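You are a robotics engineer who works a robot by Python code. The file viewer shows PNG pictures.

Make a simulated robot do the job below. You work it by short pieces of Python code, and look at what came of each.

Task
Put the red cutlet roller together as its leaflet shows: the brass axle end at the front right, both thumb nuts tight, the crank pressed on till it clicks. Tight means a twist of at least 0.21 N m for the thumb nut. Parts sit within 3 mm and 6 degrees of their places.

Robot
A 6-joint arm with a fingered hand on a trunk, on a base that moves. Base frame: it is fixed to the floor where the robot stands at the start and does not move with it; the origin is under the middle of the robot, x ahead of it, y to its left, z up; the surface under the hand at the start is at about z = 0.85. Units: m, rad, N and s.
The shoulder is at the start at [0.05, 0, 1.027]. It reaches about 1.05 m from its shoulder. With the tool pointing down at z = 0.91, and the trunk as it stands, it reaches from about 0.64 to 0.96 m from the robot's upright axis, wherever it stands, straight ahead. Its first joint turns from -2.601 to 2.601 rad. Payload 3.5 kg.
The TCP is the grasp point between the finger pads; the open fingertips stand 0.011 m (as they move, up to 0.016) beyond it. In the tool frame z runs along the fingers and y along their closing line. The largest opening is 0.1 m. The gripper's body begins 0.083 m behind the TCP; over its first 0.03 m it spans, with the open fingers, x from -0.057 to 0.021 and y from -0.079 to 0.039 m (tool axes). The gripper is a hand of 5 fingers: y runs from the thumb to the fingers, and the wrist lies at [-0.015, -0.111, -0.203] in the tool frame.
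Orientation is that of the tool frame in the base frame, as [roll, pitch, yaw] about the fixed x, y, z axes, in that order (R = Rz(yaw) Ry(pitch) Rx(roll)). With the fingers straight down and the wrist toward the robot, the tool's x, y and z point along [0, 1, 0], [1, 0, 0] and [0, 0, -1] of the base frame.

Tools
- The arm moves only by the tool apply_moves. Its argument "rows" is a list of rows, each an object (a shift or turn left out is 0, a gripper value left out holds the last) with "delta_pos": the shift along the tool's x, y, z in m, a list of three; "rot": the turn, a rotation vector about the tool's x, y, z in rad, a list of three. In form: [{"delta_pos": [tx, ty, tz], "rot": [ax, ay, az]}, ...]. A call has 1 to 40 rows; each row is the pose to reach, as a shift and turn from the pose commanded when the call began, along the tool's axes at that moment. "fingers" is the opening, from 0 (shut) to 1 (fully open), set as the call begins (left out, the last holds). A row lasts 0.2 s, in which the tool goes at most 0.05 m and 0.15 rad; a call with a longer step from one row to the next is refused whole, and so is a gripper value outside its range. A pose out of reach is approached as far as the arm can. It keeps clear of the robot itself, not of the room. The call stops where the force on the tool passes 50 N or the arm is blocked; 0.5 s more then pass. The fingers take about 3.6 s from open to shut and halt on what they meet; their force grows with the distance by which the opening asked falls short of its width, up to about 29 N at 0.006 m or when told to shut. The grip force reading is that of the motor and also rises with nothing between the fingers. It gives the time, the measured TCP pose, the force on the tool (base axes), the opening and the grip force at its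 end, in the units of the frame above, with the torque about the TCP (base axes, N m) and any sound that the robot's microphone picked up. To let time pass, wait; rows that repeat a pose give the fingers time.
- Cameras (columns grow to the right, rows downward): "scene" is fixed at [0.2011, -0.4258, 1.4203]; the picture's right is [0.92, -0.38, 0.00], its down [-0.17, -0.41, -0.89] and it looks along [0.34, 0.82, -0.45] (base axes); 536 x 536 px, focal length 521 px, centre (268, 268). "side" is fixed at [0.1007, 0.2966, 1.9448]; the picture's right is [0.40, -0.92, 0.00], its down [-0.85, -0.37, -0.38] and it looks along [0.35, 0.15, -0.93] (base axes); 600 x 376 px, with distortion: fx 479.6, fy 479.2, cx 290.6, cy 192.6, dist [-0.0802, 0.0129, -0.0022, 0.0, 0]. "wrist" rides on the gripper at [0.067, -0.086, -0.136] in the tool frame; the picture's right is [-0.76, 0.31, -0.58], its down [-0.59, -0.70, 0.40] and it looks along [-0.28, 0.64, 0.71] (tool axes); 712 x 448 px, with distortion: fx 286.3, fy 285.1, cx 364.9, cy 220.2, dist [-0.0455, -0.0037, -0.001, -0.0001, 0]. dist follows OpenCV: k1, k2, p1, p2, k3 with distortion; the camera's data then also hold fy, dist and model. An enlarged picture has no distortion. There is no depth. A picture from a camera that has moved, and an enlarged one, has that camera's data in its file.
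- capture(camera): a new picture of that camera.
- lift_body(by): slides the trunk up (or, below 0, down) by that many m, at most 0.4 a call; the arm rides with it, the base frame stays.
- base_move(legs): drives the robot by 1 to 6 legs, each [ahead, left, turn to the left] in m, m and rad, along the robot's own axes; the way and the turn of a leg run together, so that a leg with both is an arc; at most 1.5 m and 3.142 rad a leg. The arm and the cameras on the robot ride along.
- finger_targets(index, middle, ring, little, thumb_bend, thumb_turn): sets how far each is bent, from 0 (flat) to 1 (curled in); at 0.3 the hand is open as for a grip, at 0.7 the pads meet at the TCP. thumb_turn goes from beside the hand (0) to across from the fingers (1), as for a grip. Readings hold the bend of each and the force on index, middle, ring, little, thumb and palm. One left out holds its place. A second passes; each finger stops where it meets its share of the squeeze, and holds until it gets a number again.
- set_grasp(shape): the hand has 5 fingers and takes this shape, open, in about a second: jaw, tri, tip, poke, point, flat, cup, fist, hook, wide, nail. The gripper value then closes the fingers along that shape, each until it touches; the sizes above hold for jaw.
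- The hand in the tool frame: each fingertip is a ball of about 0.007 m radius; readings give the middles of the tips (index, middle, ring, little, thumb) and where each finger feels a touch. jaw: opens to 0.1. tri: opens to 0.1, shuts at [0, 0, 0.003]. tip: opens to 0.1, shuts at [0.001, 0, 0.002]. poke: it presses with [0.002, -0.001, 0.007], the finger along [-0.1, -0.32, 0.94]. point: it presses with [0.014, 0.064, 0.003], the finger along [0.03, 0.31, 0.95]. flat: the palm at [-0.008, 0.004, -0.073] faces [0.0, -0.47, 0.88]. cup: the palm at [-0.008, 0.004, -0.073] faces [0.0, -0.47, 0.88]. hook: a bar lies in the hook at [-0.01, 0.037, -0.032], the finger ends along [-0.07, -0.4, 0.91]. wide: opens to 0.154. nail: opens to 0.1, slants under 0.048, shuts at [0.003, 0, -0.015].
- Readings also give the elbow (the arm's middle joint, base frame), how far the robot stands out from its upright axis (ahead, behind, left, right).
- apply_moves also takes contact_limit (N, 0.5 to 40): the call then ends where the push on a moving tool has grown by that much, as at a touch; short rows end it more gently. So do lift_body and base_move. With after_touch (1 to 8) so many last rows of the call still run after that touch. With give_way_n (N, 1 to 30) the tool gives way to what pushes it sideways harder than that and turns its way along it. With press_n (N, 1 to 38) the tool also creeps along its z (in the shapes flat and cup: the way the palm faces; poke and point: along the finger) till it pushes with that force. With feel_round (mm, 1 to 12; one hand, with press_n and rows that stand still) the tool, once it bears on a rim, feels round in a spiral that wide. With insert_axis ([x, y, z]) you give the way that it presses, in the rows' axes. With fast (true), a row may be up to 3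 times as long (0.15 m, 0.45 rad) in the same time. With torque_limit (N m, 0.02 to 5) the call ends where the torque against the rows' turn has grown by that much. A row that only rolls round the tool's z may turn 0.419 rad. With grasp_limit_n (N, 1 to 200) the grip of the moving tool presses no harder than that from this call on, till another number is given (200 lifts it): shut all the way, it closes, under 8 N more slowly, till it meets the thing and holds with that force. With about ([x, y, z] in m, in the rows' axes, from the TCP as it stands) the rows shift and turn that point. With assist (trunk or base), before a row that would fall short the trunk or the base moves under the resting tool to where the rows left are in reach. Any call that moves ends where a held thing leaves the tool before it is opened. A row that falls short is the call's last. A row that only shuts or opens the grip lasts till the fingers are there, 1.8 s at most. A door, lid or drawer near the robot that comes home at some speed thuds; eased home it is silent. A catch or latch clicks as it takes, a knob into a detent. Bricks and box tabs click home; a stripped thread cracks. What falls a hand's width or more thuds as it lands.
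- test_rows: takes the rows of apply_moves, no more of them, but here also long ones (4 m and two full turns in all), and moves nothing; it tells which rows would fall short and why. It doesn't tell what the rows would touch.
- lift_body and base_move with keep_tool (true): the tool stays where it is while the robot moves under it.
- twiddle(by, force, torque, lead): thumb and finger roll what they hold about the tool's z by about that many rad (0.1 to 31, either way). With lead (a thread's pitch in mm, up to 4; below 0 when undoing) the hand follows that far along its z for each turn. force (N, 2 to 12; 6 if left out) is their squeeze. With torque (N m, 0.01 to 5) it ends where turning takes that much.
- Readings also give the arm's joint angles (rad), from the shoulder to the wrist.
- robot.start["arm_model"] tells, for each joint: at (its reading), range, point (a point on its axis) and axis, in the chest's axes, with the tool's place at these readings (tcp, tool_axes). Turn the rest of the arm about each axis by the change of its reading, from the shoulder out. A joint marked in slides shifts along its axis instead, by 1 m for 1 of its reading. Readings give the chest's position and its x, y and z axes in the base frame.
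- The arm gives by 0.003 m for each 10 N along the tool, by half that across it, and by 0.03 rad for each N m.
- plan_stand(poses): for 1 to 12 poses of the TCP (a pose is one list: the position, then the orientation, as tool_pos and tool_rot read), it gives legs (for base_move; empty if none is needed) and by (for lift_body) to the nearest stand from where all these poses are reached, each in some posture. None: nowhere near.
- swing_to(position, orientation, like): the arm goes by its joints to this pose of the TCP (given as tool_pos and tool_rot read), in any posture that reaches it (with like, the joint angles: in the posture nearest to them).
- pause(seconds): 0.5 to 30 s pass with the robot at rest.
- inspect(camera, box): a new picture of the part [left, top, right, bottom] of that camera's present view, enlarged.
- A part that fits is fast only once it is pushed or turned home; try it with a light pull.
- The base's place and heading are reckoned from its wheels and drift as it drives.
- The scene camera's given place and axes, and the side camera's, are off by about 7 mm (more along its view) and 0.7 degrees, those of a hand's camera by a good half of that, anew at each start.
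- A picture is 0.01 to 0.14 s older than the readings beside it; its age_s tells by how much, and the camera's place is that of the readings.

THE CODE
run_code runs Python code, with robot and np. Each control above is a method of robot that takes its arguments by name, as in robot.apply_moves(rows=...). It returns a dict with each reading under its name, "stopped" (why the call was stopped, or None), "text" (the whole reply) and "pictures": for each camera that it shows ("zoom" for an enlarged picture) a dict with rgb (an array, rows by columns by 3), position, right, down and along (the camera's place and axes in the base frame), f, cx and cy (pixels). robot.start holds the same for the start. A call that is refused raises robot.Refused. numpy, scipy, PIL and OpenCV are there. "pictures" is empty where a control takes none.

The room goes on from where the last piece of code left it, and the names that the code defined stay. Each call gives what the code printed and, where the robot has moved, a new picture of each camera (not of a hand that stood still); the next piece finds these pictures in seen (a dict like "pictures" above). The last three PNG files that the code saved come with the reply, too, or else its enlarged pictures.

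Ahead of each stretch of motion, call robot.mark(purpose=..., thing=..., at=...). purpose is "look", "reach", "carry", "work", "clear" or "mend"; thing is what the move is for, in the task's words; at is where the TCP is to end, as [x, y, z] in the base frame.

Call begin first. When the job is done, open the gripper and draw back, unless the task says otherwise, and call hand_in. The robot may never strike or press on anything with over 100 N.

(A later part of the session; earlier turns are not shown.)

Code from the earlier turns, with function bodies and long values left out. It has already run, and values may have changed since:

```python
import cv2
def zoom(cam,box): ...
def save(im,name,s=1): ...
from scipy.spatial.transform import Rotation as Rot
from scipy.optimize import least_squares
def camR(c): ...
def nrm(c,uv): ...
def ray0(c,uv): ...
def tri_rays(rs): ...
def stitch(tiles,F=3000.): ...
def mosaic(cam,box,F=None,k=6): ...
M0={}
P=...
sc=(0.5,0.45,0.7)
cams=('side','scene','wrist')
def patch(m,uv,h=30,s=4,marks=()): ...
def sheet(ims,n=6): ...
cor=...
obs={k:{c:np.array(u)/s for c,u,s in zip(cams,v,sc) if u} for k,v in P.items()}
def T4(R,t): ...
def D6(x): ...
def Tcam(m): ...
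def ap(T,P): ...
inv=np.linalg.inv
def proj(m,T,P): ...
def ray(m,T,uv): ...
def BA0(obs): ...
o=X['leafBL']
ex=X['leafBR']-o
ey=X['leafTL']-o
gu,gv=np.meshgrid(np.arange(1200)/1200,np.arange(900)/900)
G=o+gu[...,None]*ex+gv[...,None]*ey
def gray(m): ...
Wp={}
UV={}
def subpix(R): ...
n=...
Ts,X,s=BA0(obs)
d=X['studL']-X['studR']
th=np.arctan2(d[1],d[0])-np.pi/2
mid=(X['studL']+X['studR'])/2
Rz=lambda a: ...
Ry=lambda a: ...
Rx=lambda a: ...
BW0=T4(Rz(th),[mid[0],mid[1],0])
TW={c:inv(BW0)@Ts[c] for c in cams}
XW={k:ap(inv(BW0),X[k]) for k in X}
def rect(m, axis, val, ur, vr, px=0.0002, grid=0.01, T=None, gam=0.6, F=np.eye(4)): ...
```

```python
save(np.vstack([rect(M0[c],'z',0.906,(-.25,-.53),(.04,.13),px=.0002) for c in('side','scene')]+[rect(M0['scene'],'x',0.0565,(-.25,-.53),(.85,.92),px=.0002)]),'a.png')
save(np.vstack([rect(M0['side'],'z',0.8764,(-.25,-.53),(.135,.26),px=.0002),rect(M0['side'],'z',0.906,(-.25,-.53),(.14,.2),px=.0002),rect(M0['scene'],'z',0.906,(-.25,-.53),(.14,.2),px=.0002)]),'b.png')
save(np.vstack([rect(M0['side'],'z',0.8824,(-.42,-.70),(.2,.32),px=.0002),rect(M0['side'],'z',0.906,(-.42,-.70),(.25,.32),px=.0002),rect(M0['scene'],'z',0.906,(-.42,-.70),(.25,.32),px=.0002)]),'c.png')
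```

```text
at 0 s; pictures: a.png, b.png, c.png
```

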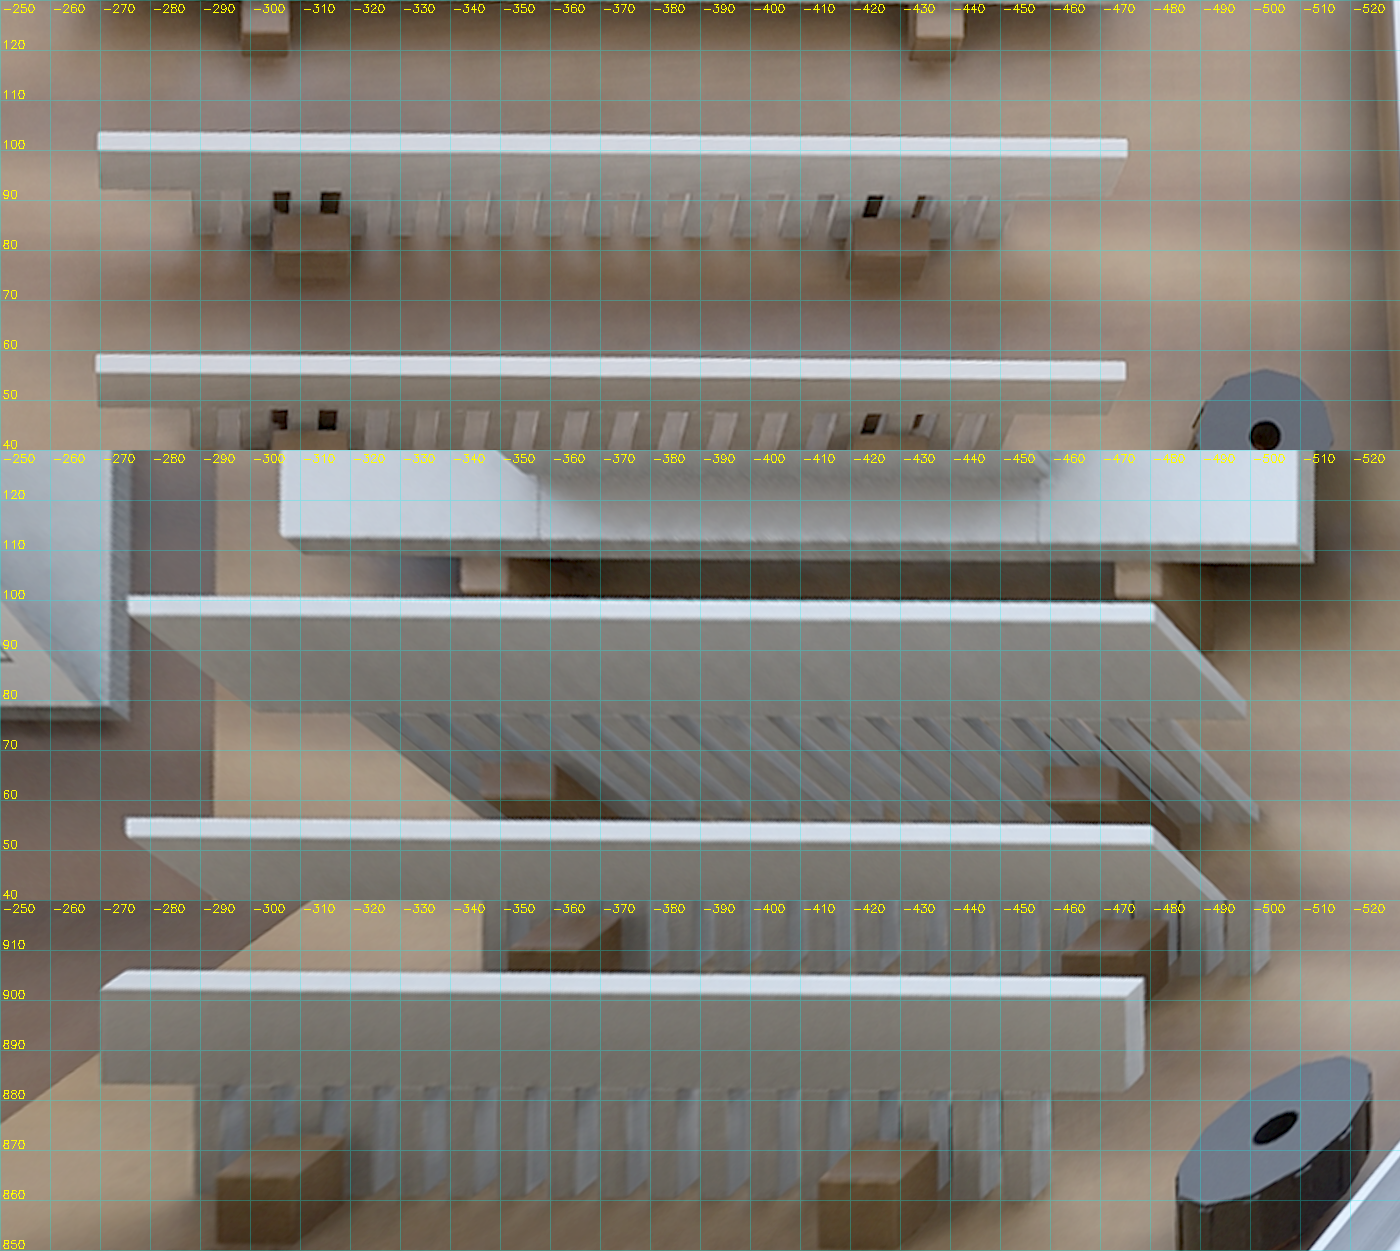

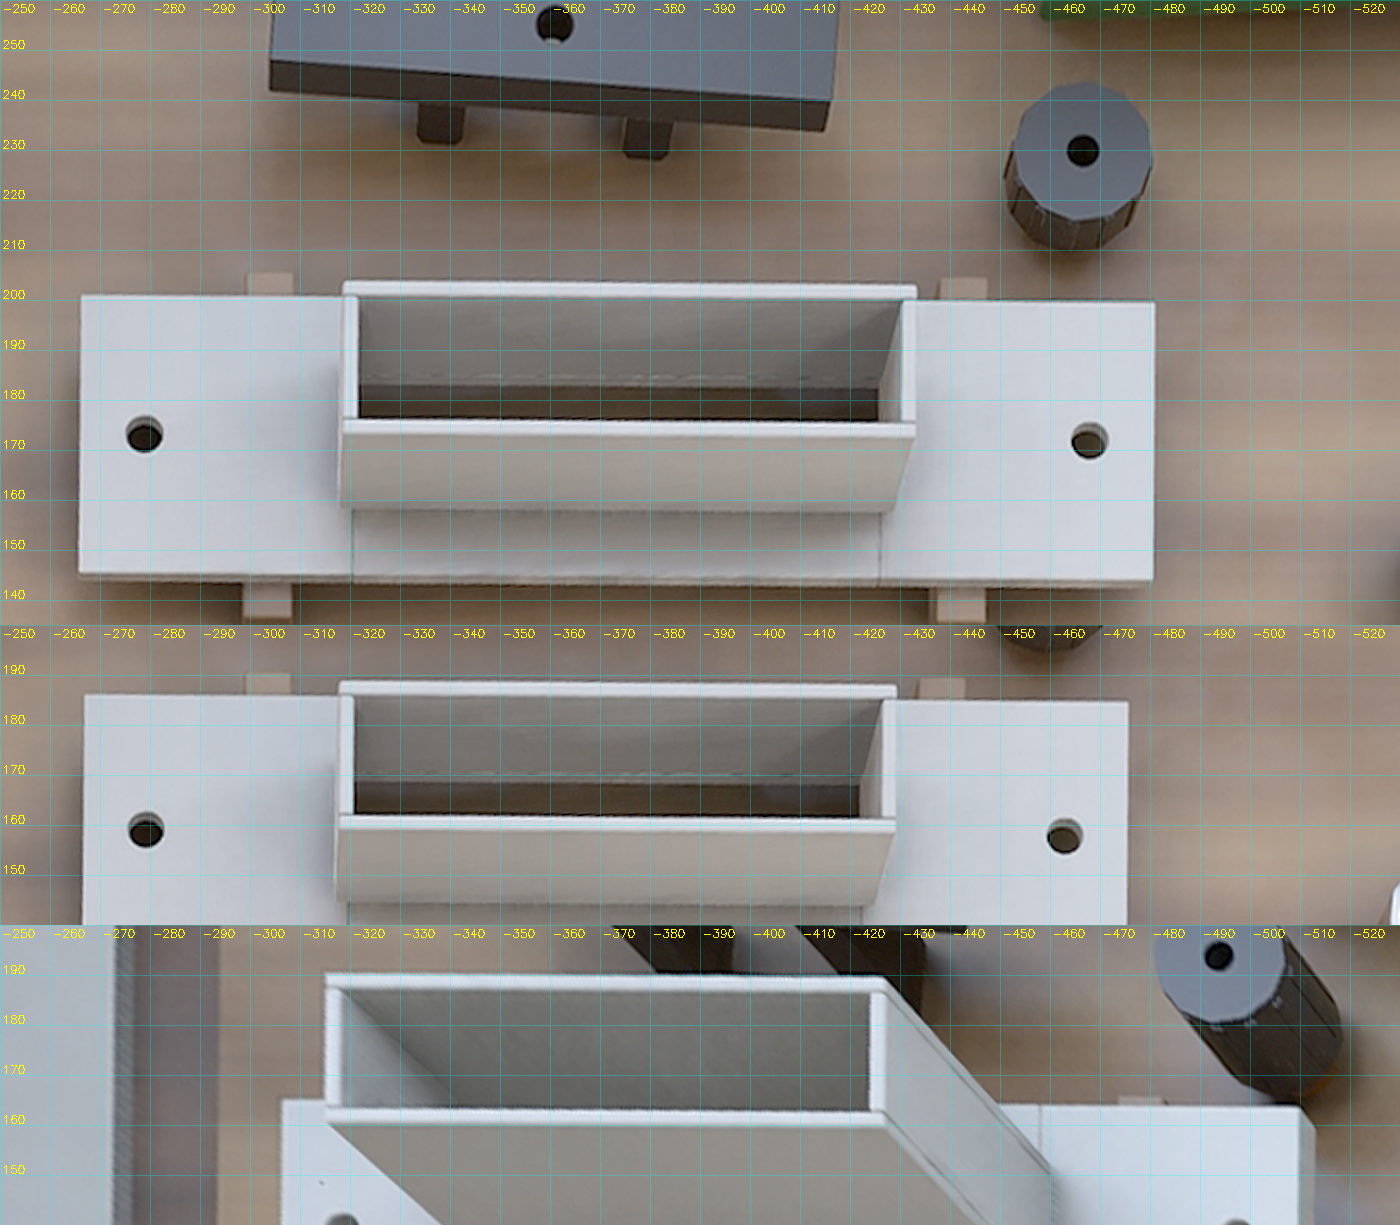

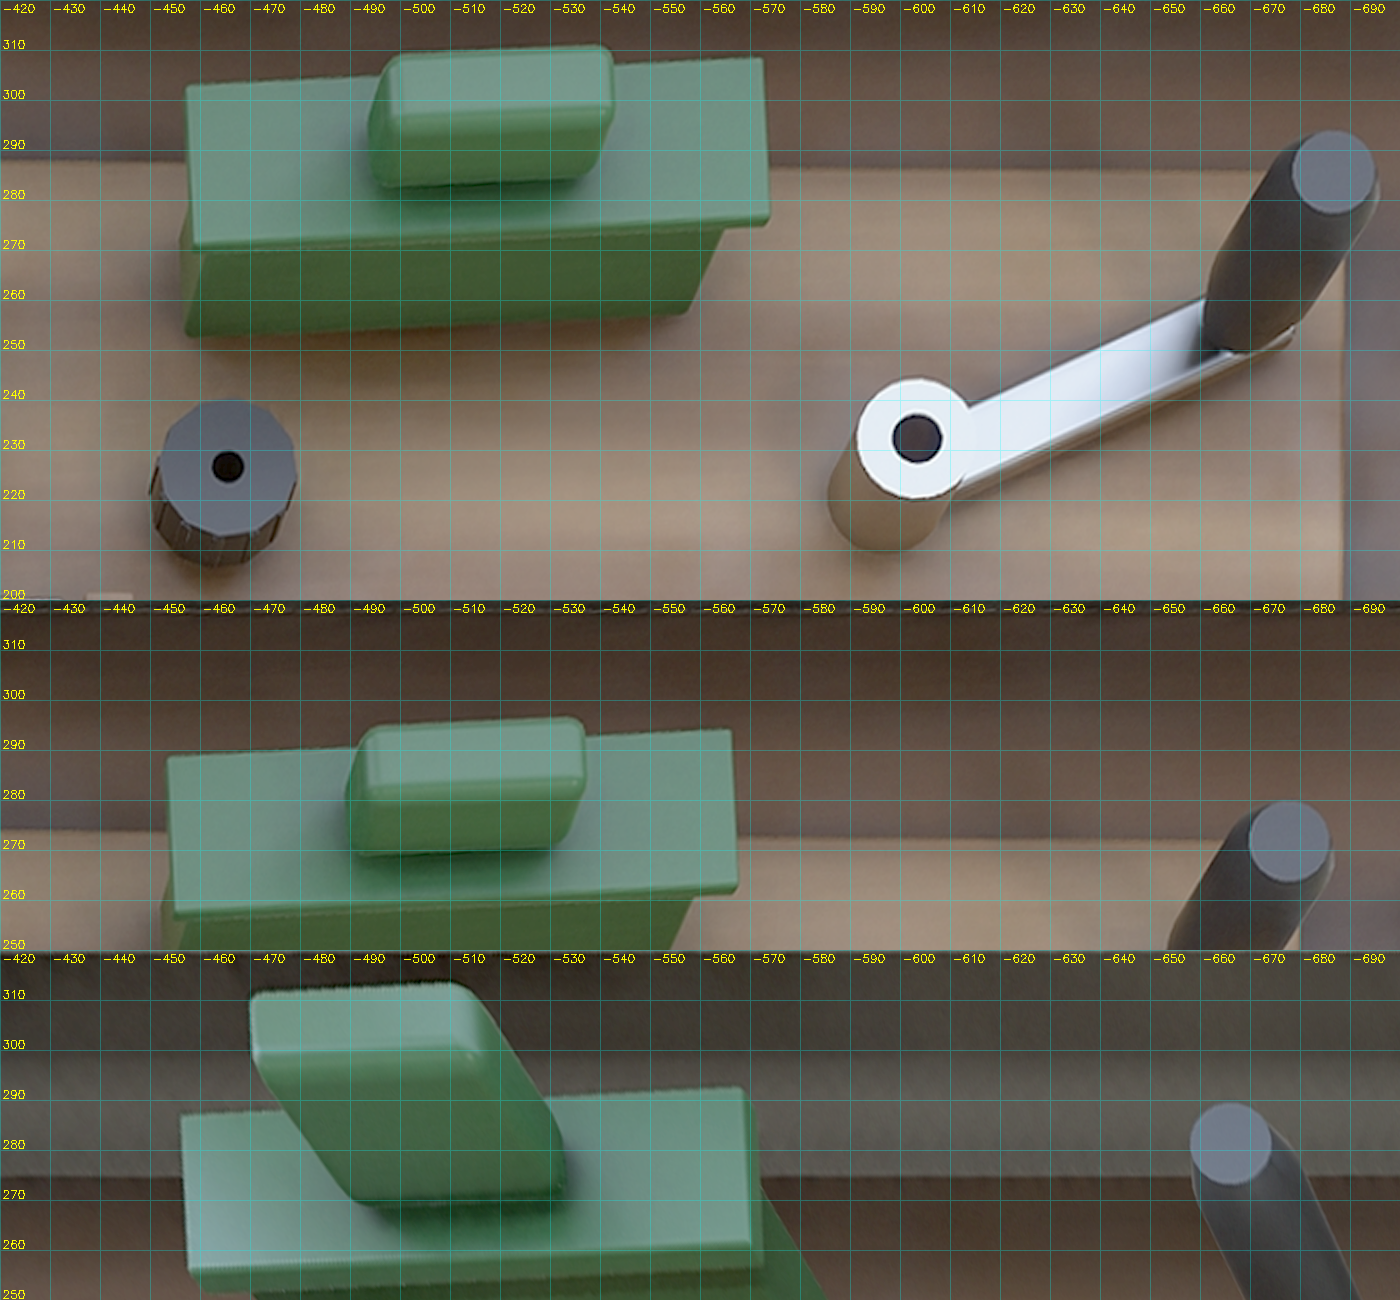

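```python
lib=r'''
from scipy.ndimage import map_coordinates
def Box(lo,hi,e='all'): return dict(k='box',lo=np.array(lo,float),hi=np.array(hi,float),e=e)
def Cyl(ax,c,a0,a1,r,e='01s'): return dict(k='cyl',ax=ax,c=np.array(c,float),a0=a0,a1=a1,r=r,e=e)   # c: the other two coords (cyclic order removed)
def Circ(ax,c,a,r): return dict(k='circ',ax=ax,c=np.array(c,float),a=a,r=r)
def Seg(a,b): return dict(k='seg',a=np.array(a,float),b=np.array(b,float))
def _c3(ax,c,a):
    o=[i for i in range(3) if i!=ax];c=np.atleast_2d(c);p=np.zeros((len(c),3));p[:,o]=c;p[:,ax]=a;return p
def _seg(a,b,n):
    t=(np.arange(n)+1)/(n+1);d=b-a
    return a+t[:,None]*d,np.tile(d/np.linalg.norm(d),(n,1))
def _circ(ax,c,a,r,n):
    t=np.arange(n)*2*np.pi/n
    return _c3(ax,c+r*np.c_[np.cos(t),np.sin(t)],a),_c3(ax,np.c_[-np.sin(t),np.cos(t)],0)
def samples(prims,eye,ns=None,ds=0.0025):
    Ps=[];Ds=[];nn=[];it=iter(ns) if ns is not None else None
    def N(L,mn=2):
        n=next(it) if it else int(np.clip(L/ds,mn,30));nn.append(n);return n
    def add(x):Ps.append(x[0]);Ds.append(x[1])
    for p in prims:
        if p['k']=='seg': add(_seg(p['a'],p['b'],N(np.linalg.norm(p['b']-p['a']))))
        elif p['k']=='circ': add(_circ(p['ax'],p['c'],p['a'],p['r'],N(6.3*p['r'],16)))
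        elif p['k']=='cyl':
            ax=p['ax']
            for ch,a in(('0',p['a0']),('1',p['a1'])):
                if ch in p['e']: add(_circ(ax,p['c'],a,p['r'],N(6.3*p['r'],16)))
            if 's' in p['e']:
                v=np.delete(eye,ax)-p['c'];L=np.linalg.norm(v);a=np.arctan2(v[1],v[0]);b=np.arccos(min(1,p['r']/L))
                for s in(-1,1):
                    q=p['c']+p['r']*np.array([np.cos(a+s*b),np.sin(a+s*b)])
                    add(_seg(_c3(ax,q,p['a0'])[0],_c3(ax,q,p['a1'])[0],N(1.5*abs(p['a1']-p['a0']))))
        elif p['k']=='box' and p['e']:
            B=np.array([p['lo'],p['hi']])
            for ax in range(3):
                o=[i for i in range(3) if i!=ax]
                for i in(0,1):
                    for j in(0,1):
                        kind='v' if ax==2 else('t' if j else 'b')
                        if p['e']!='all' and kind not in p['e']: continue
                        a=np.zeros(3);a[o[0]]=B[i,o[0]];a[o[1]]=B[j,o[1]];b=a.copy();a[ax]=B[0,ax];b[ax]=B[1,ax]
                        add(_seg(a,b,N(b[ax]-a[ax])))
    return np.vstack(Ps),np.vstack(Ds),nn
def hidden(prims,Pn,eye,eps=0.00008):
    D=eye-Pn;D[np.abs(D)<1e-9]=1e-9;h=np.zeros(len(Pn),bool)
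    for p in prims:
        if p['k']=='box':
            t1=(p['lo']+eps-Pn)/D;t2=(p['hi']-eps-Pn)/D
            a=np.minimum(t1,t2).max(1);b=np.maximum(t1,t2).min(1);h|=(b>a)&(b>0)&(a<1)
        elif p['k']=='cyl':
            ax=p['ax'];o=np.delete(Pn,ax,1)-p['c'];d=np.delete(D,ax,1)
            A=(d*d).sum(1);Bq=(o*d).sum(1);C=(o*o).sum(1)-(p['r']-eps)**2;ds_=Bq*Bq-A*C;sq=np.sqrt(np.maximum(ds_,0))
            lo,hi=sorted((p['a0'],p['a1']));t1=(lo+eps-Pn[:,ax])/D[:,ax];t2=(hi-eps-Pn[:,ax])/D[:,ax]
            a=np.maximum((-Bq-sq)/A,np.minimum(t1,t2));b=np.minimum((-Bq+sq)/A,np.maximum(t1,t2));h|=(ds_>0)&(b>a)&(b>0)&(a<1)
    return h
def prep(m):
    if 'g' not in m:
        m['g']=cv2.GaussianBlur((255*(m['rgb']/255.)**0.8).astype(np.float32),(0,0),0.7)
        hsv=cv2.cvtColor(cv2.GaussianBlur(m['rgb'],(0,0),1.5),cv2.COLOR_RGB2HSV)
        teal=((hsv[...,0]>80)&(hsv[...,0]<102)&(hsv[...,1]>85)).astype(np.uint8)
        m['teal']=cv2.dilate(cv2.morphologyEx(teal,cv2.MORPH_OPEN,np.ones((5,5))),np.ones((15,15)))
    return m['g']
def search(m,uv,nv,w,thr=2.0):
    g=prep(m);s=np.arange(-w-1,w+1.01,0.25);tv=np.c_[-nv[:,1],nv[:,0]]
    pr=0
    for t in(-2,-1,0,1,2):
        q=(uv[:,None]+s[None,:,None]*nv[:,None]+t*tv[:,None]-0.5).astype(np.float32)
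        pr=pr+cv2.remap(g,q[...,0],q[...,1],cv2.INTER_CUBIC)/5
    gr=np.linalg.norm(pr[:,4:]-pr[:,:-4],axis=2);ss=s[2:-2]
    pk=np.zeros_like(gr);pk[:,1:-1]=np.where((gr[:,1:-1]>=gr[:,2:])&(gr[:,1:-1]>gr[:,:-2]),gr[:,1:-1],0)
    i=np.clip(np.argmax(pk*np.exp(-0.5*(ss/(0.7*w))**2),1),1,len(ss)-2);k=np.arange(len(uv))
    a,b,c=gr[k,i-1],gr[k,i],gr[k,i+1]
    off=ss[i]+0.25*np.clip(0.5*(a-c)/np.minimum(a-2*b+c,-1e-6),-1,1)
    return off,pk[k,i]>thr
def match(prims,Tobj,m,T,w,occ=()):
    eye=ap(inv(Tobj),T[:3,3]);Pn,D,ns=samples(prims,eye);vis=~hidden(prims,Pn,eye)
    Pw=ap(Tobj,Pn)
    for pr,To in occ: vis&=~hidden(pr,ap(inv(To),Pw),ap(inv(To),T[:3,3]))
    uv=proj(m,T,Pw);t=proj(m,T,ap(Tobj,Pn+1e-4*D))-uv;t/=np.linalg.norm(t,axis=1)[:,None]+1e-12;nv=np.c_[-t[:,1],t[:,0]]
    H,W=m['rgb'].shape[:2];vis&=(uv[:,0]>w+4)&(uv[:,1]>w+4)&(uv[:,0]<W-w-4)&(uv[:,1]<H-w-4)&(((Pw-T[:3,3])@T[:3,2])>0.02)
    prep(m);ii=np.clip(uv.astype(int),0,[W-1,H-1]);vis&=m['teal'][ii[:,1],ii[:,0]]==0
    if 'mask' in m: vis&=m['mask'][ii[:,1],ii[:,0]]==0
    off,ok=search(m,np.clip(uv,-1e4,1e4),nv,w)
    return dict(ns=ns,ok=ok&vis,vis=vis,q=uv+off[:,None]*nv,nv=nv,uv=uv,off=off,P=Pn)
def fit(model,x0,sig,views,ws=(8,5,3,2,2),occ=(),quiet=False):
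    x0=np.array(x0,float);sig=np.array(sig,float);z=np.zeros(len(x0))
    for w in ws:
        pr,To=model(x0+z*sig);ms=[match(pr,To,m,m['T'],w,occ) for m in views]
        def res(z):
            pr,To=model(x0+z*sig);r=[]
            for m,a in zip(views,ms):
                Pn,_,_=samples(pr,ap(inv(To),m['T'][:3,3]),a['ns']);k=a['ok']
                e=((proj(m,m['T'],ap(To,Pn[k]))-a['q'][k])*a['nv'][k]).sum(1);c=max(0.5,w/4)
                r.append(np.sign(e)*c*np.sqrt(np.log1p((e/c)**2)))
            return np.concatenate(r+[z])
        s=least_squares(res,z,diff_step=None,x_scale=1.);z=s.x
    x=x0+z*sig;sd=np.sqrt(np.diag(inv(s.jac.T@s.jac)))*sig
    if not quiet: print(' n',[(int(a['ok'].sum()),int(a['vis'].sum()),round(float(np.median(np.abs(a['off'][a['ok']]))),2) if a['ok'].any() else 0) for a in ms],'sd*1e3',np.round(sd*1000,2))
    return x
def overlay(items,m,size=700,pad=25,occ=(),T=None):
    T=m['T'] if T is None else T
    ms=[match(pr,To,m,T,2,occ) for pr,To in items]
    uv=np.vstack([a['uv'][a['vis']] for a in ms]);ok=np.concatenate([(a['ok']&(np.abs(a['off'])<1))[a['vis']] for a in ms])
    if len(uv)==0: return np.zeros((size*3//4,size,3),np.uint8)
    lo=uv.min(0)-pad;hi=uv.max(0)+pad;s=min(size/(hi-lo)[0],size*.75/(hi-lo)[1]);lo=(lo+hi)/2-np.array([size,size*.75])/2/s
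    M=np.array([[s,0,(0.5-lo[0])*s-.5],[0,s,(0.5-lo[1])*s-.5]])
    src=m['rgb'] if s>0.8 else cv2.GaussianBlur(m['rgb'],(0,0),0.4/s)
    im=cv2.warpAffine(src,M,(size,size*3//4),flags=cv2.INTER_CUBIC);im=(255*(im/255.)**.65).astype(np.uint8)
    for p,o in zip((uv-lo)*s-.5,ok): cv2.circle(im,(int(p[0]*16),int(p[1]*16)),20,(0,255,0) if o else(255,0,255),-1,cv2.LINE_AA,4)
    return im
def PZ(x): return T4(Rz(x[3]),x[:3])
'''
exec(lib)
V0=[M0['side'],M0['scene']]
def m_tray(L=.166,W=.139):  # origin: rim top centre, long along y
    return [Seg([s*W/2,-L/2+.015,0],[s*W/2,L/2-.015,0]) for s in(-1,1)]+[Seg([-W/2+.015,s*L/2,0],[W/2-.015,s*L/2,0]) for s in(-1,1)]
def m_comb(L=.2065,t=.0038,h=.019): return [Box([-t/2,-L/2,-h],[t/2,L/2,0])]
def m_cap(L=.112,w=.020,h=.011,r=.0036,hl=.031,lw=.009,lx=.012):
    return [Box([-w/2,-L/2,-h],[w/2,L/2,0]),Circ(2,[0,0],0,r)]+[Box([-lx/2,s*.021-lw/2,-hl+.003],[lx/2,s*.021+lw/2,-h],'v') for s in(-1,1)]
def m_lid(L=.215,w=.055,t=.003,cl=.111,cw=.030,ch=.031,r=.0036,hs=.0945,wt=.003):
    return [Box([-w/2,-L/2,-t],[w/2,L/2,0]),Box([-cw/2,-cl/2,0],[cw/2,cl/2,ch],'tv')]+[Circ(2,[0,s*hs],0,r) for s in(-1,1)]+[Seg([s*(cw/2-wt),-cl/2+wt,ch],[s*(cw/2-wt),cl/2-wt,ch]) for s in(-1,1)]+[Seg([-cw/2+wt,s*(cl/2-wt),ch],[cw/2-wt,s*(cl/2-wt),ch]) for s in(-1,1)]
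def m_push(L=.113,w=.032,t=.003,bl=.102,bw=.022,bh=.044,kl=.044,kw=.014,kh=.02):
    return [Box([-w/2,-L/2,-t],[w/2,L/2,0]),Box([-bw/2,-bl/2,-bh],[bw/2,bl/2,-t],'vb'),Box([-kw/2,-kl/2,0],[kw/2,kl/2,kh],'')]
def m_crank(r=.012,h=.022,ri=.0049,L=.078,hh=.035,rh=.008):  # origin hub top centre, arm along +x
    return [Cyl(2,[0,0],-h,0,r),Circ(2,[0,0],0,ri),Circ(2,[L,0],hh,rh),Cyl(2,[L,0],0,hh-.006,.0105,'s'),Box([0,-.007,-h],[L+.008,.007,-h+.006],'')]
def m_roll(brass,ra=.0048,hl=.0845,rf=.013,al=.1055,rc=.008,c0=.105,c1=.109,e=.131,re=.003,rb=.0045):
    p=[Cyl(1,[0,0],-hl+.006,hl-.006,.0185,''),Cyl(1,[0,0],-hl+.003,hl-.003,.016,''),Cyl(1,[0,0],-hl,hl,rf,'01'),Cyl(1,[0,0],hl,al-.001,ra,'s'),Cyl(1,[0,0],hl,al,ra-.001,'1')]
    if brass: p+=[Cyl(1,[0,0],-c0,-hl,ra,'s'),Cyl(1,[0,0],-c1,-c0,rc),Cyl(1,[0,0],-e+.003,-c1,rb,'s'),Cyl(1,[0,0],-e,-c1,re,'0')]
    else: p+=[Cyl(1,[0,0],-al+.001,-hl,ra,'s'),Cyl(1,[0,0],-al,-hl,ra-.001,'0')]
    return p
OB={};DIM={};ims=[]
def dofit(name,f,pose,dims,ds=0.001):
    mod=lambda x:(f(*x[4:]),PZ(x))
    x=fit(mod,list(pose)+list(dims),[.003,.003,.003,.05]+[ds]*len(dims),V0,ws=(5,4,3,2,2))
    OB[name]=PZ(x);DIM[name]=x[4:];print(name,x[:3]*1000,np.degrees(x[3]),np.round(x[4:]*1000,1))
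    for m in V0: ims.append(overlay([mod(x)],m))
ya=-0.0069
dofit('rollB',lambda *a:m_roll(True,*a),[-.0654,-.3718,.886,ya],[.0048,.0845,.013,.1055,.008,.105,.109,.131,.003,.0045])
dofit('rollP',lambda *a:m_roll(False,*a),[-.0008,-.3722,.886,ya],[.0048,.0845,.013,.1055])
dofit('comb1',m_comb,[.0576,-.3726,.902,ya],[.2065,.0038,.019])
dofit('comb2',m_comb,[.1028,-.3729,.902,ya],[.2065,.0038,.019])
dofit('lid',m_lid,[.1727,-.3734,.8764,ya],[.215,.055,.003,.111,.03,.031,.0036,.0945,.003])
dofit('push',m_push,[.2765,-.5107,.9043,0.047],[.113,.032,.003,.102,.022,.044])
save(sheet(ims[:4],2),'a.png');save(sheet(ims[4:8],2),'b.png');save(sheet(ims[8:],2),'c.png')
```

```text
n [(152, 158, 0.17), (116, 121, 0.19)] sd*1e3 [0.06 0.06 0.08 0.47 0.05 0.06 0.08 0.15 0.06 0.11 0.11 0.11 0.11 0.06]
rollB [ -65.8681 -371.5553  885.3319] -0.13068900023661928 [  5.   84.5  12.9 104.7   8.4 105.5 109.2 130.4   3.4   4.7]
 n [(107, 108, 0.17), (67, 76, 0.16)] sd*1e3 [0.07 0.05 0.11 0.59 0.05 0.06 0.09 0.09]
rollP [  -1.0246 -371.9252  885.1295] -0.12608923387570684 [  4.9  84.5  12.9 105.4]
 n [(109, 110, 0.09), (115, 117, 0.09)] sd*1e3 [0.07 0.08 0.1  0.53 0.15 0.07 0.13]
comb1 [  58.3679 -372.3564  901.5153] -0.40806099988958505 [206.7   3.8  19. ]
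 n [(110, 110, 0.13), (117, 117, 0.1)] sd*1e3 [0.07 0.07 0.1  0.55 0.14 0.08 0.14]
comb2 [ 103.0145 -372.7655  901.6492] -0.40479854947881727 [206.8   3.8  19.2]
 n [(351, 351, 0.14), (370, 370, 0.13)] sd*1e3 [0.04 0.03 0.05 0.45 0.09 0.11 0.08 0.09 0.08 0.06 0.06 0.08 0.05]
lid [ 172.7442 -373.3002  876.1824] -0.41356688462816543 [214.9  55.7   3.6 110.9  29.5  31.8   3.7  94.5   2.7]
 n [(186, 186, 0.2), (179, 193, 0.19)] sd*1e3 [0.07 0.05 0.08 1.2  0.11 0.12 0.1  0.15 0.24 0.13]
push [ 277.1292 -510.9551  903.9208] 2.766092577752498 [112.9  31.4   3.4 102.4  20.8  42.9]
at 0 s; pictures: a.png, b.png, c.png
```

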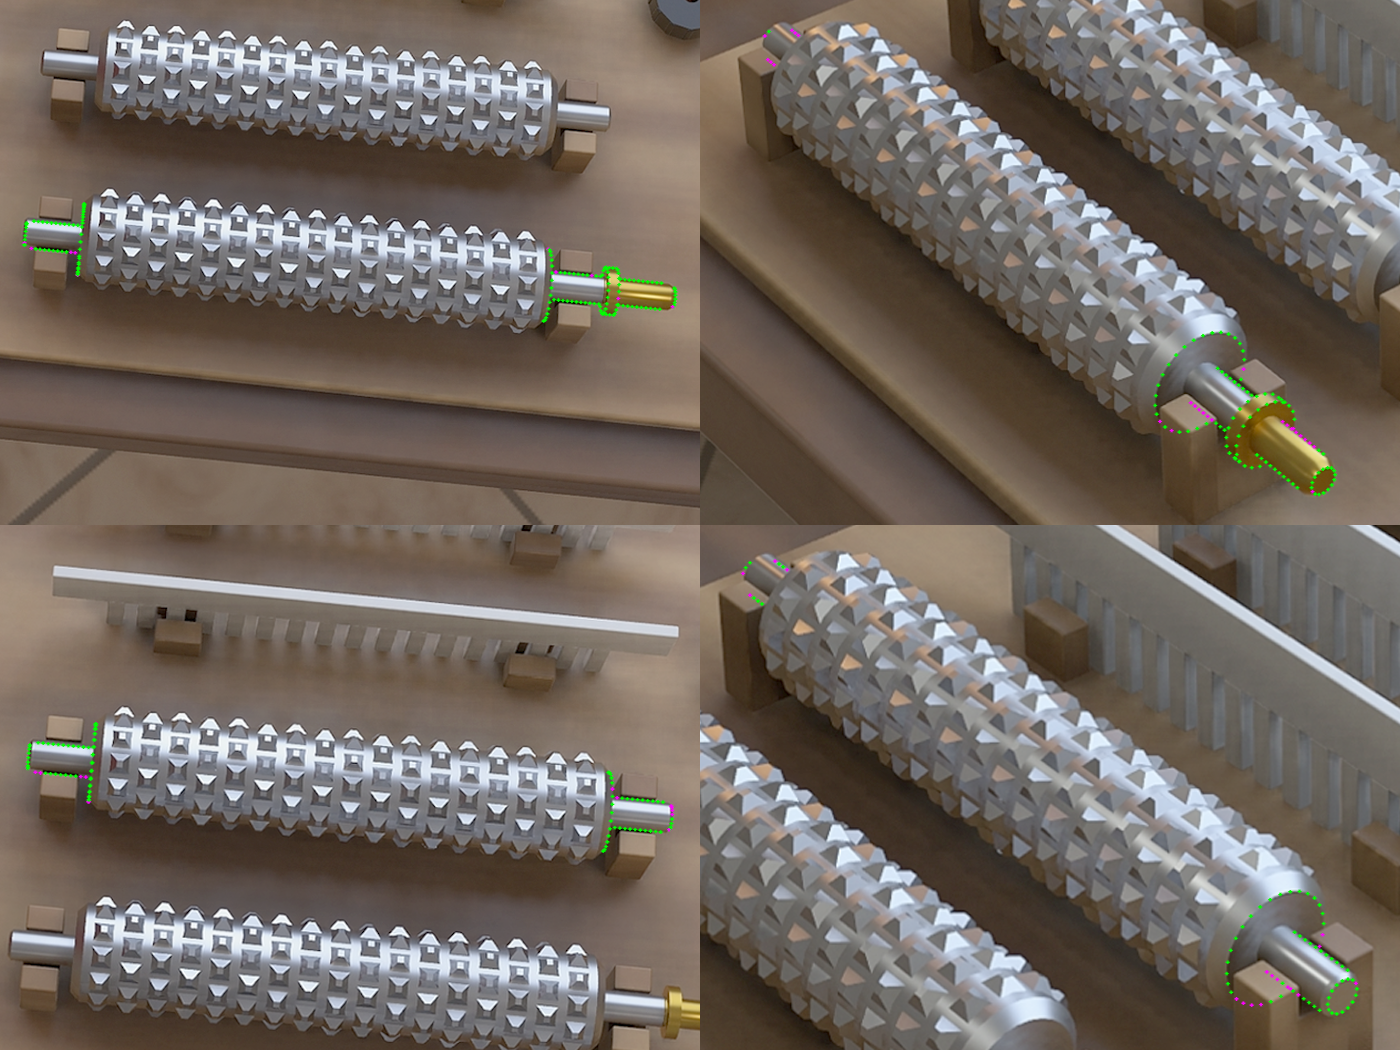

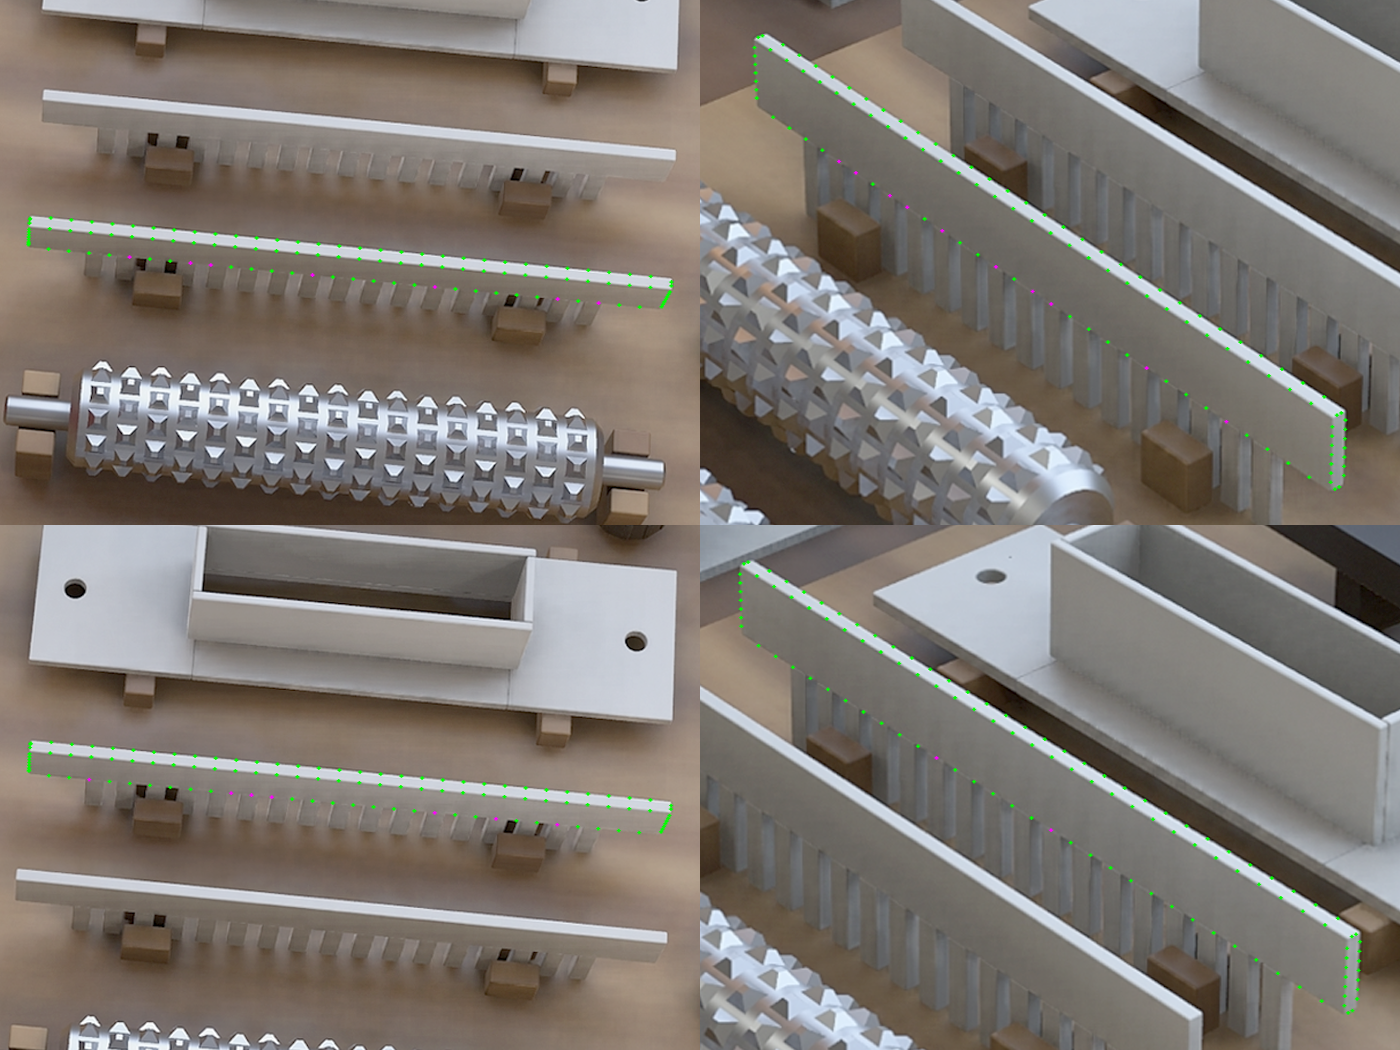

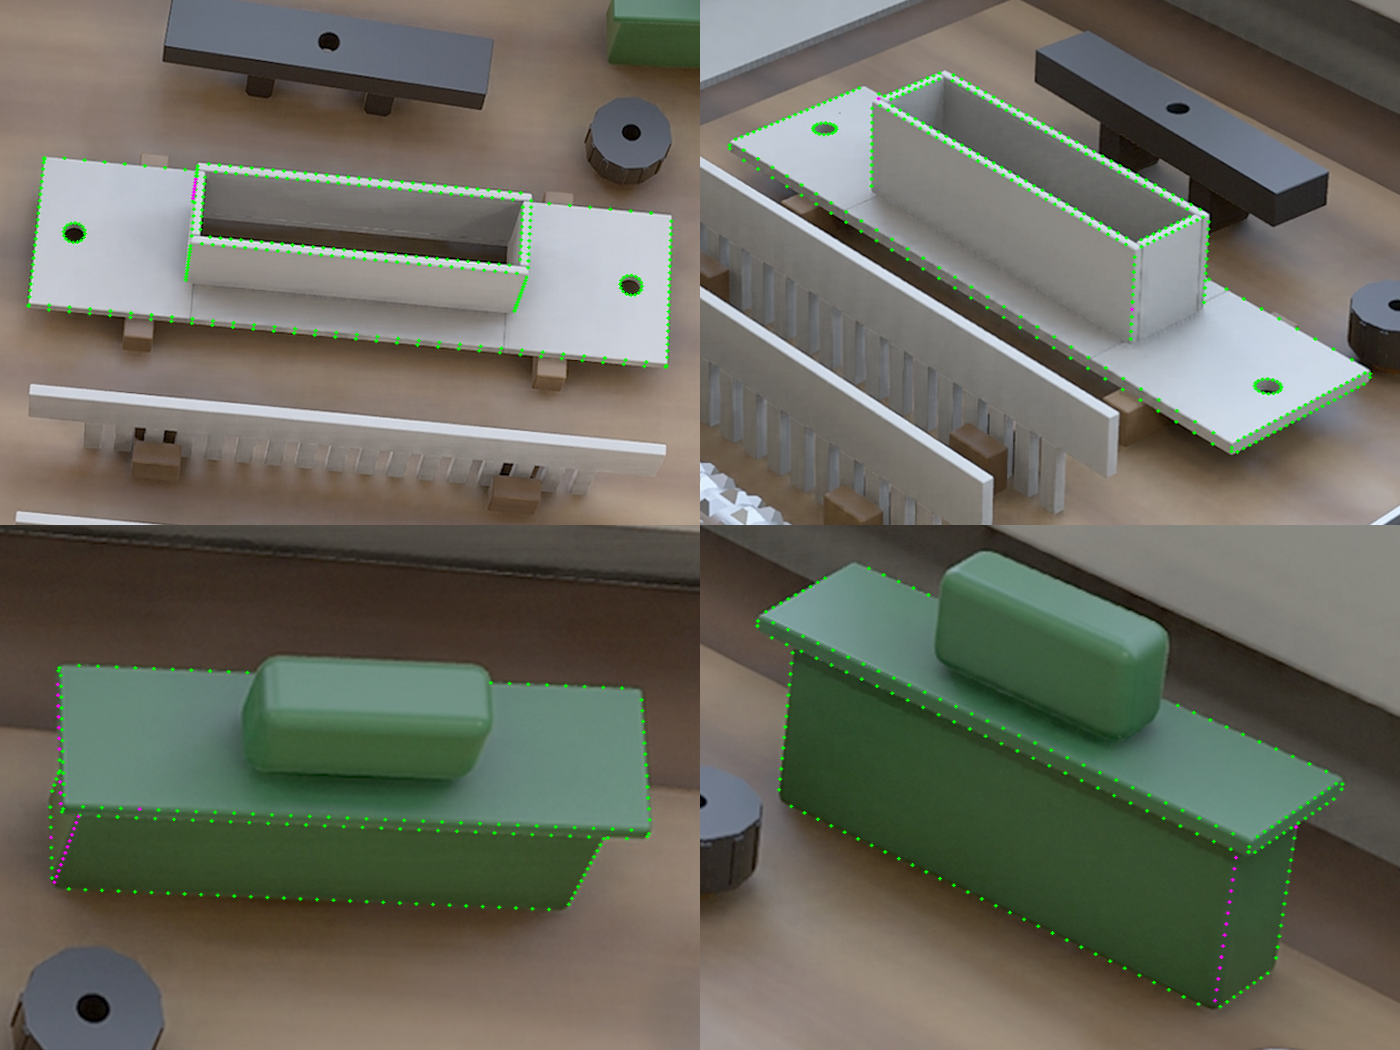

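```python
OB['rollB']=PZ([-.0654,-.3715,.8852,np.radians(-.41)]);OB['rollP']=PZ([-.0006,-.3719,.8852,np.radians(-.41)])
ims=[]
def onz(m,uv,z):
    o,d=ray(m,m['T'],uv);return o+d*(z-o[2])/d[2]
def yaw_from(a,b,z):
    d=onz(M0['side'],np.array(a)*2,z)-onz(M0['side'],np.array(b)*2,z);print(np.linalg.norm(d));return np.arctan2(d[1],d[0])-np.pi/2
dofit('cap1',m_cap,list(XW['cap1'])+[yaw_from((1088,683),(1246,687.5),.891)],[.112,.021,.011,.0036,.031,.009,.014])
dofit('cap2',m_cap,list(XW['cap2'])+[yaw_from((786,281),(926,301.5),.891)],[.112,.021,.011,.0036,.031,.009,.014])
d=XW['handle']-XW['crank']
dofit('crank',m_crank,list(XW['crank'])+[np.arctan2(d[1],d[0])],[.012,.022,.0049,.078,.035,.008])
dofit('tray',m_tray,[.0855,-.6062,.8812,np.radians(92.6)],[.166,.139])
def m_nut(r=.0138,h=.014,ri=.003): return [Cyl(2,[0,0],-h,0,r),Circ(2,[0,0],0,ri)]
dofit('nut1',m_nut,list(XW['nut1'])+[0],[.0138,.014,.003]);dofit('nut2',m_nut,list(XW['nut2'])+[0],[.0138,.014,.003])
def m_frame(yi=.0855,yo=.1035,hx=.059,zb=-.134,a=.021,aw=.0054,ad=-.030,c=.0455,cw=.0024,cd=-.020,sh=.032,ch=.002):
    p=[]
    for s in(-1,1):
        y0,y1=sorted((s*yi,s*yo))
        p.append(Box([-hx,y0,zb],[hx,y1,ad],'vb'))
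        xs=[-hx,-c-cw,-c+cw,-a-aw,-a+aw,a-aw,a+aw,c-cw,c+cw,hx]
        for i in range(0,10,2):
            p.append(Box([xs[i],y0,cd],[xs[i+1],y1,-ch],'v'));p.append(Box([xs[i]+ch*(i>0),y0,-ch],[xs[i+1]-ch*(i<8),y1,0],''))
            for y in(y0,y1): p.append(Seg([xs[i]+ch,y,0],[xs[i+1]-ch,y,0]))
        for x in(-hx,hx): p.append(Seg([x,y0,0],[x,y1,0]))
        for x0,x1 in((-hx,-a-aw),(-a+aw,a-aw),(a+aw,hx)): p.append(Box([x0,y0,ad-.001],[x1,y1,cd+.0002],''))
        p.append(Cyl(2,[0,s*.0945],0,sh-.0015,.003,'s'));p.append(Circ(2,[0,s*.0945],sh,.002))
        p.append(Box([min(s*.0715,s*.0765),-.069,zb],[max(s*.0715,s*.0765),.069,zb+.005],''))
    p.append(Box([-.08,-.1155,zb-.012],[.08,.1155,zb],''))
    return p
x=fit(lambda x:(m_frame(*x[6:]),D6(x)),[0,0,1.002,0,0,0,.0855,.1035,.059,-.134,.021,.0054,-.03,.0455,.0024,-.02,.032],[.002]*3+[.01]*3+[.001]*11,V0+[M0['wrist']],ws=(4,3,2,2))
print(x[:3]*1000,np.degrees(x[3:6]),x[6:]*1000);OB['frame']=D6(x);DIM['frame']=x[6:]
for m in V0+[M0['wrist']]: ims.append(overlay([(m_frame(*x[6:]),D6(x))],m))
save(sheet(ims[:4],2),'a.png');save(sheet(ims[4:10],2),'b.png');save(sheet(ims[11:],2),'c.png')
```

```text
0.11163700195458494
 n [(153, 154, 0.14), (162, 162, 0.11)] sd*1e3 [0.04 0.04 0.07 0.8  0.1  0.06 0.1  0.07 1.   0.17 0.19]
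cap1 [ -48.7248 -598.326   891.3116] 3.8072497953813405 [111.1  21.7  11.8   3.7  31.    9.9  17.3]
0.1113352194002046
 n [(151, 151, 0.14), (165, 166, 0.16)] sd*1e3 [0.08 0.06 0.09 1.19 0.17 0.09 0.11 0.1  1.   0.17 0.33]
cap2 [ 246.9707 -359.8291  891.0644] -4.278606419206634 [111.4  21.8  11.7   3.6  31.    9.4  17.2]
 n [(139, 140, 0.2), (133, 133, 0.13)] sd*1e3 [0.08 0.05 0.09 1.74 0.04 0.15 0.08 0.07 0.15 0.07]
crank [ 232.241  -603.3132  882.4569] -64.75261573662475 [11.9 21.9  4.9 77.6 34.8  7.9]
 n [(120, 120, 0.2), (120, 120, 0.18)] sd*1e3 [0.06 0.05 0.07 0.85 0.08 0.08]
tray [  84.865  -606.1536  881.8039] 92.68047878518179 [165.1 138.4]
 n [(76, 76, 0.45), (76, 76, 0.29)] sd*1e3 [ 0.08  0.07  0.1  48.25  0.06  0.2   0.07]
nut1 [  52.8774 -508.5974  878.3382] 0.7461213300511877 [13.8 13.1  3.1]
 n [(76, 76, 0.34), (75, 75, 0.25)] sd*1e3 [ 0.09  0.07  0.1  45.16  0.07  0.17  0.08]
nut2 [ 228.848  -466.1783  878.3285] -2.0681332123625475 [13.8 12.8  3.1]
 n [(656, 684, 0.15), (631, 639, 0.26), (644, 664, 0.45)] sd*1e3 [0.02 0.02 0.05 0.24 0.41 0.16 0.02 0.02 0.03 0.09 0.04 0.04 1.   0.04 0.04 1.   0.09]
[  -0.2453   -0.0926 1001.5986] [-0.0255  0.0702  0.0333] [  85.6022  103.324    59.4341 -134.103    20.8916    5.4675  -29.9991   45.7949    2.4375  -20.0003   32.383 ]
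at 0 s; pictures: a.png, b.png, c.png
```

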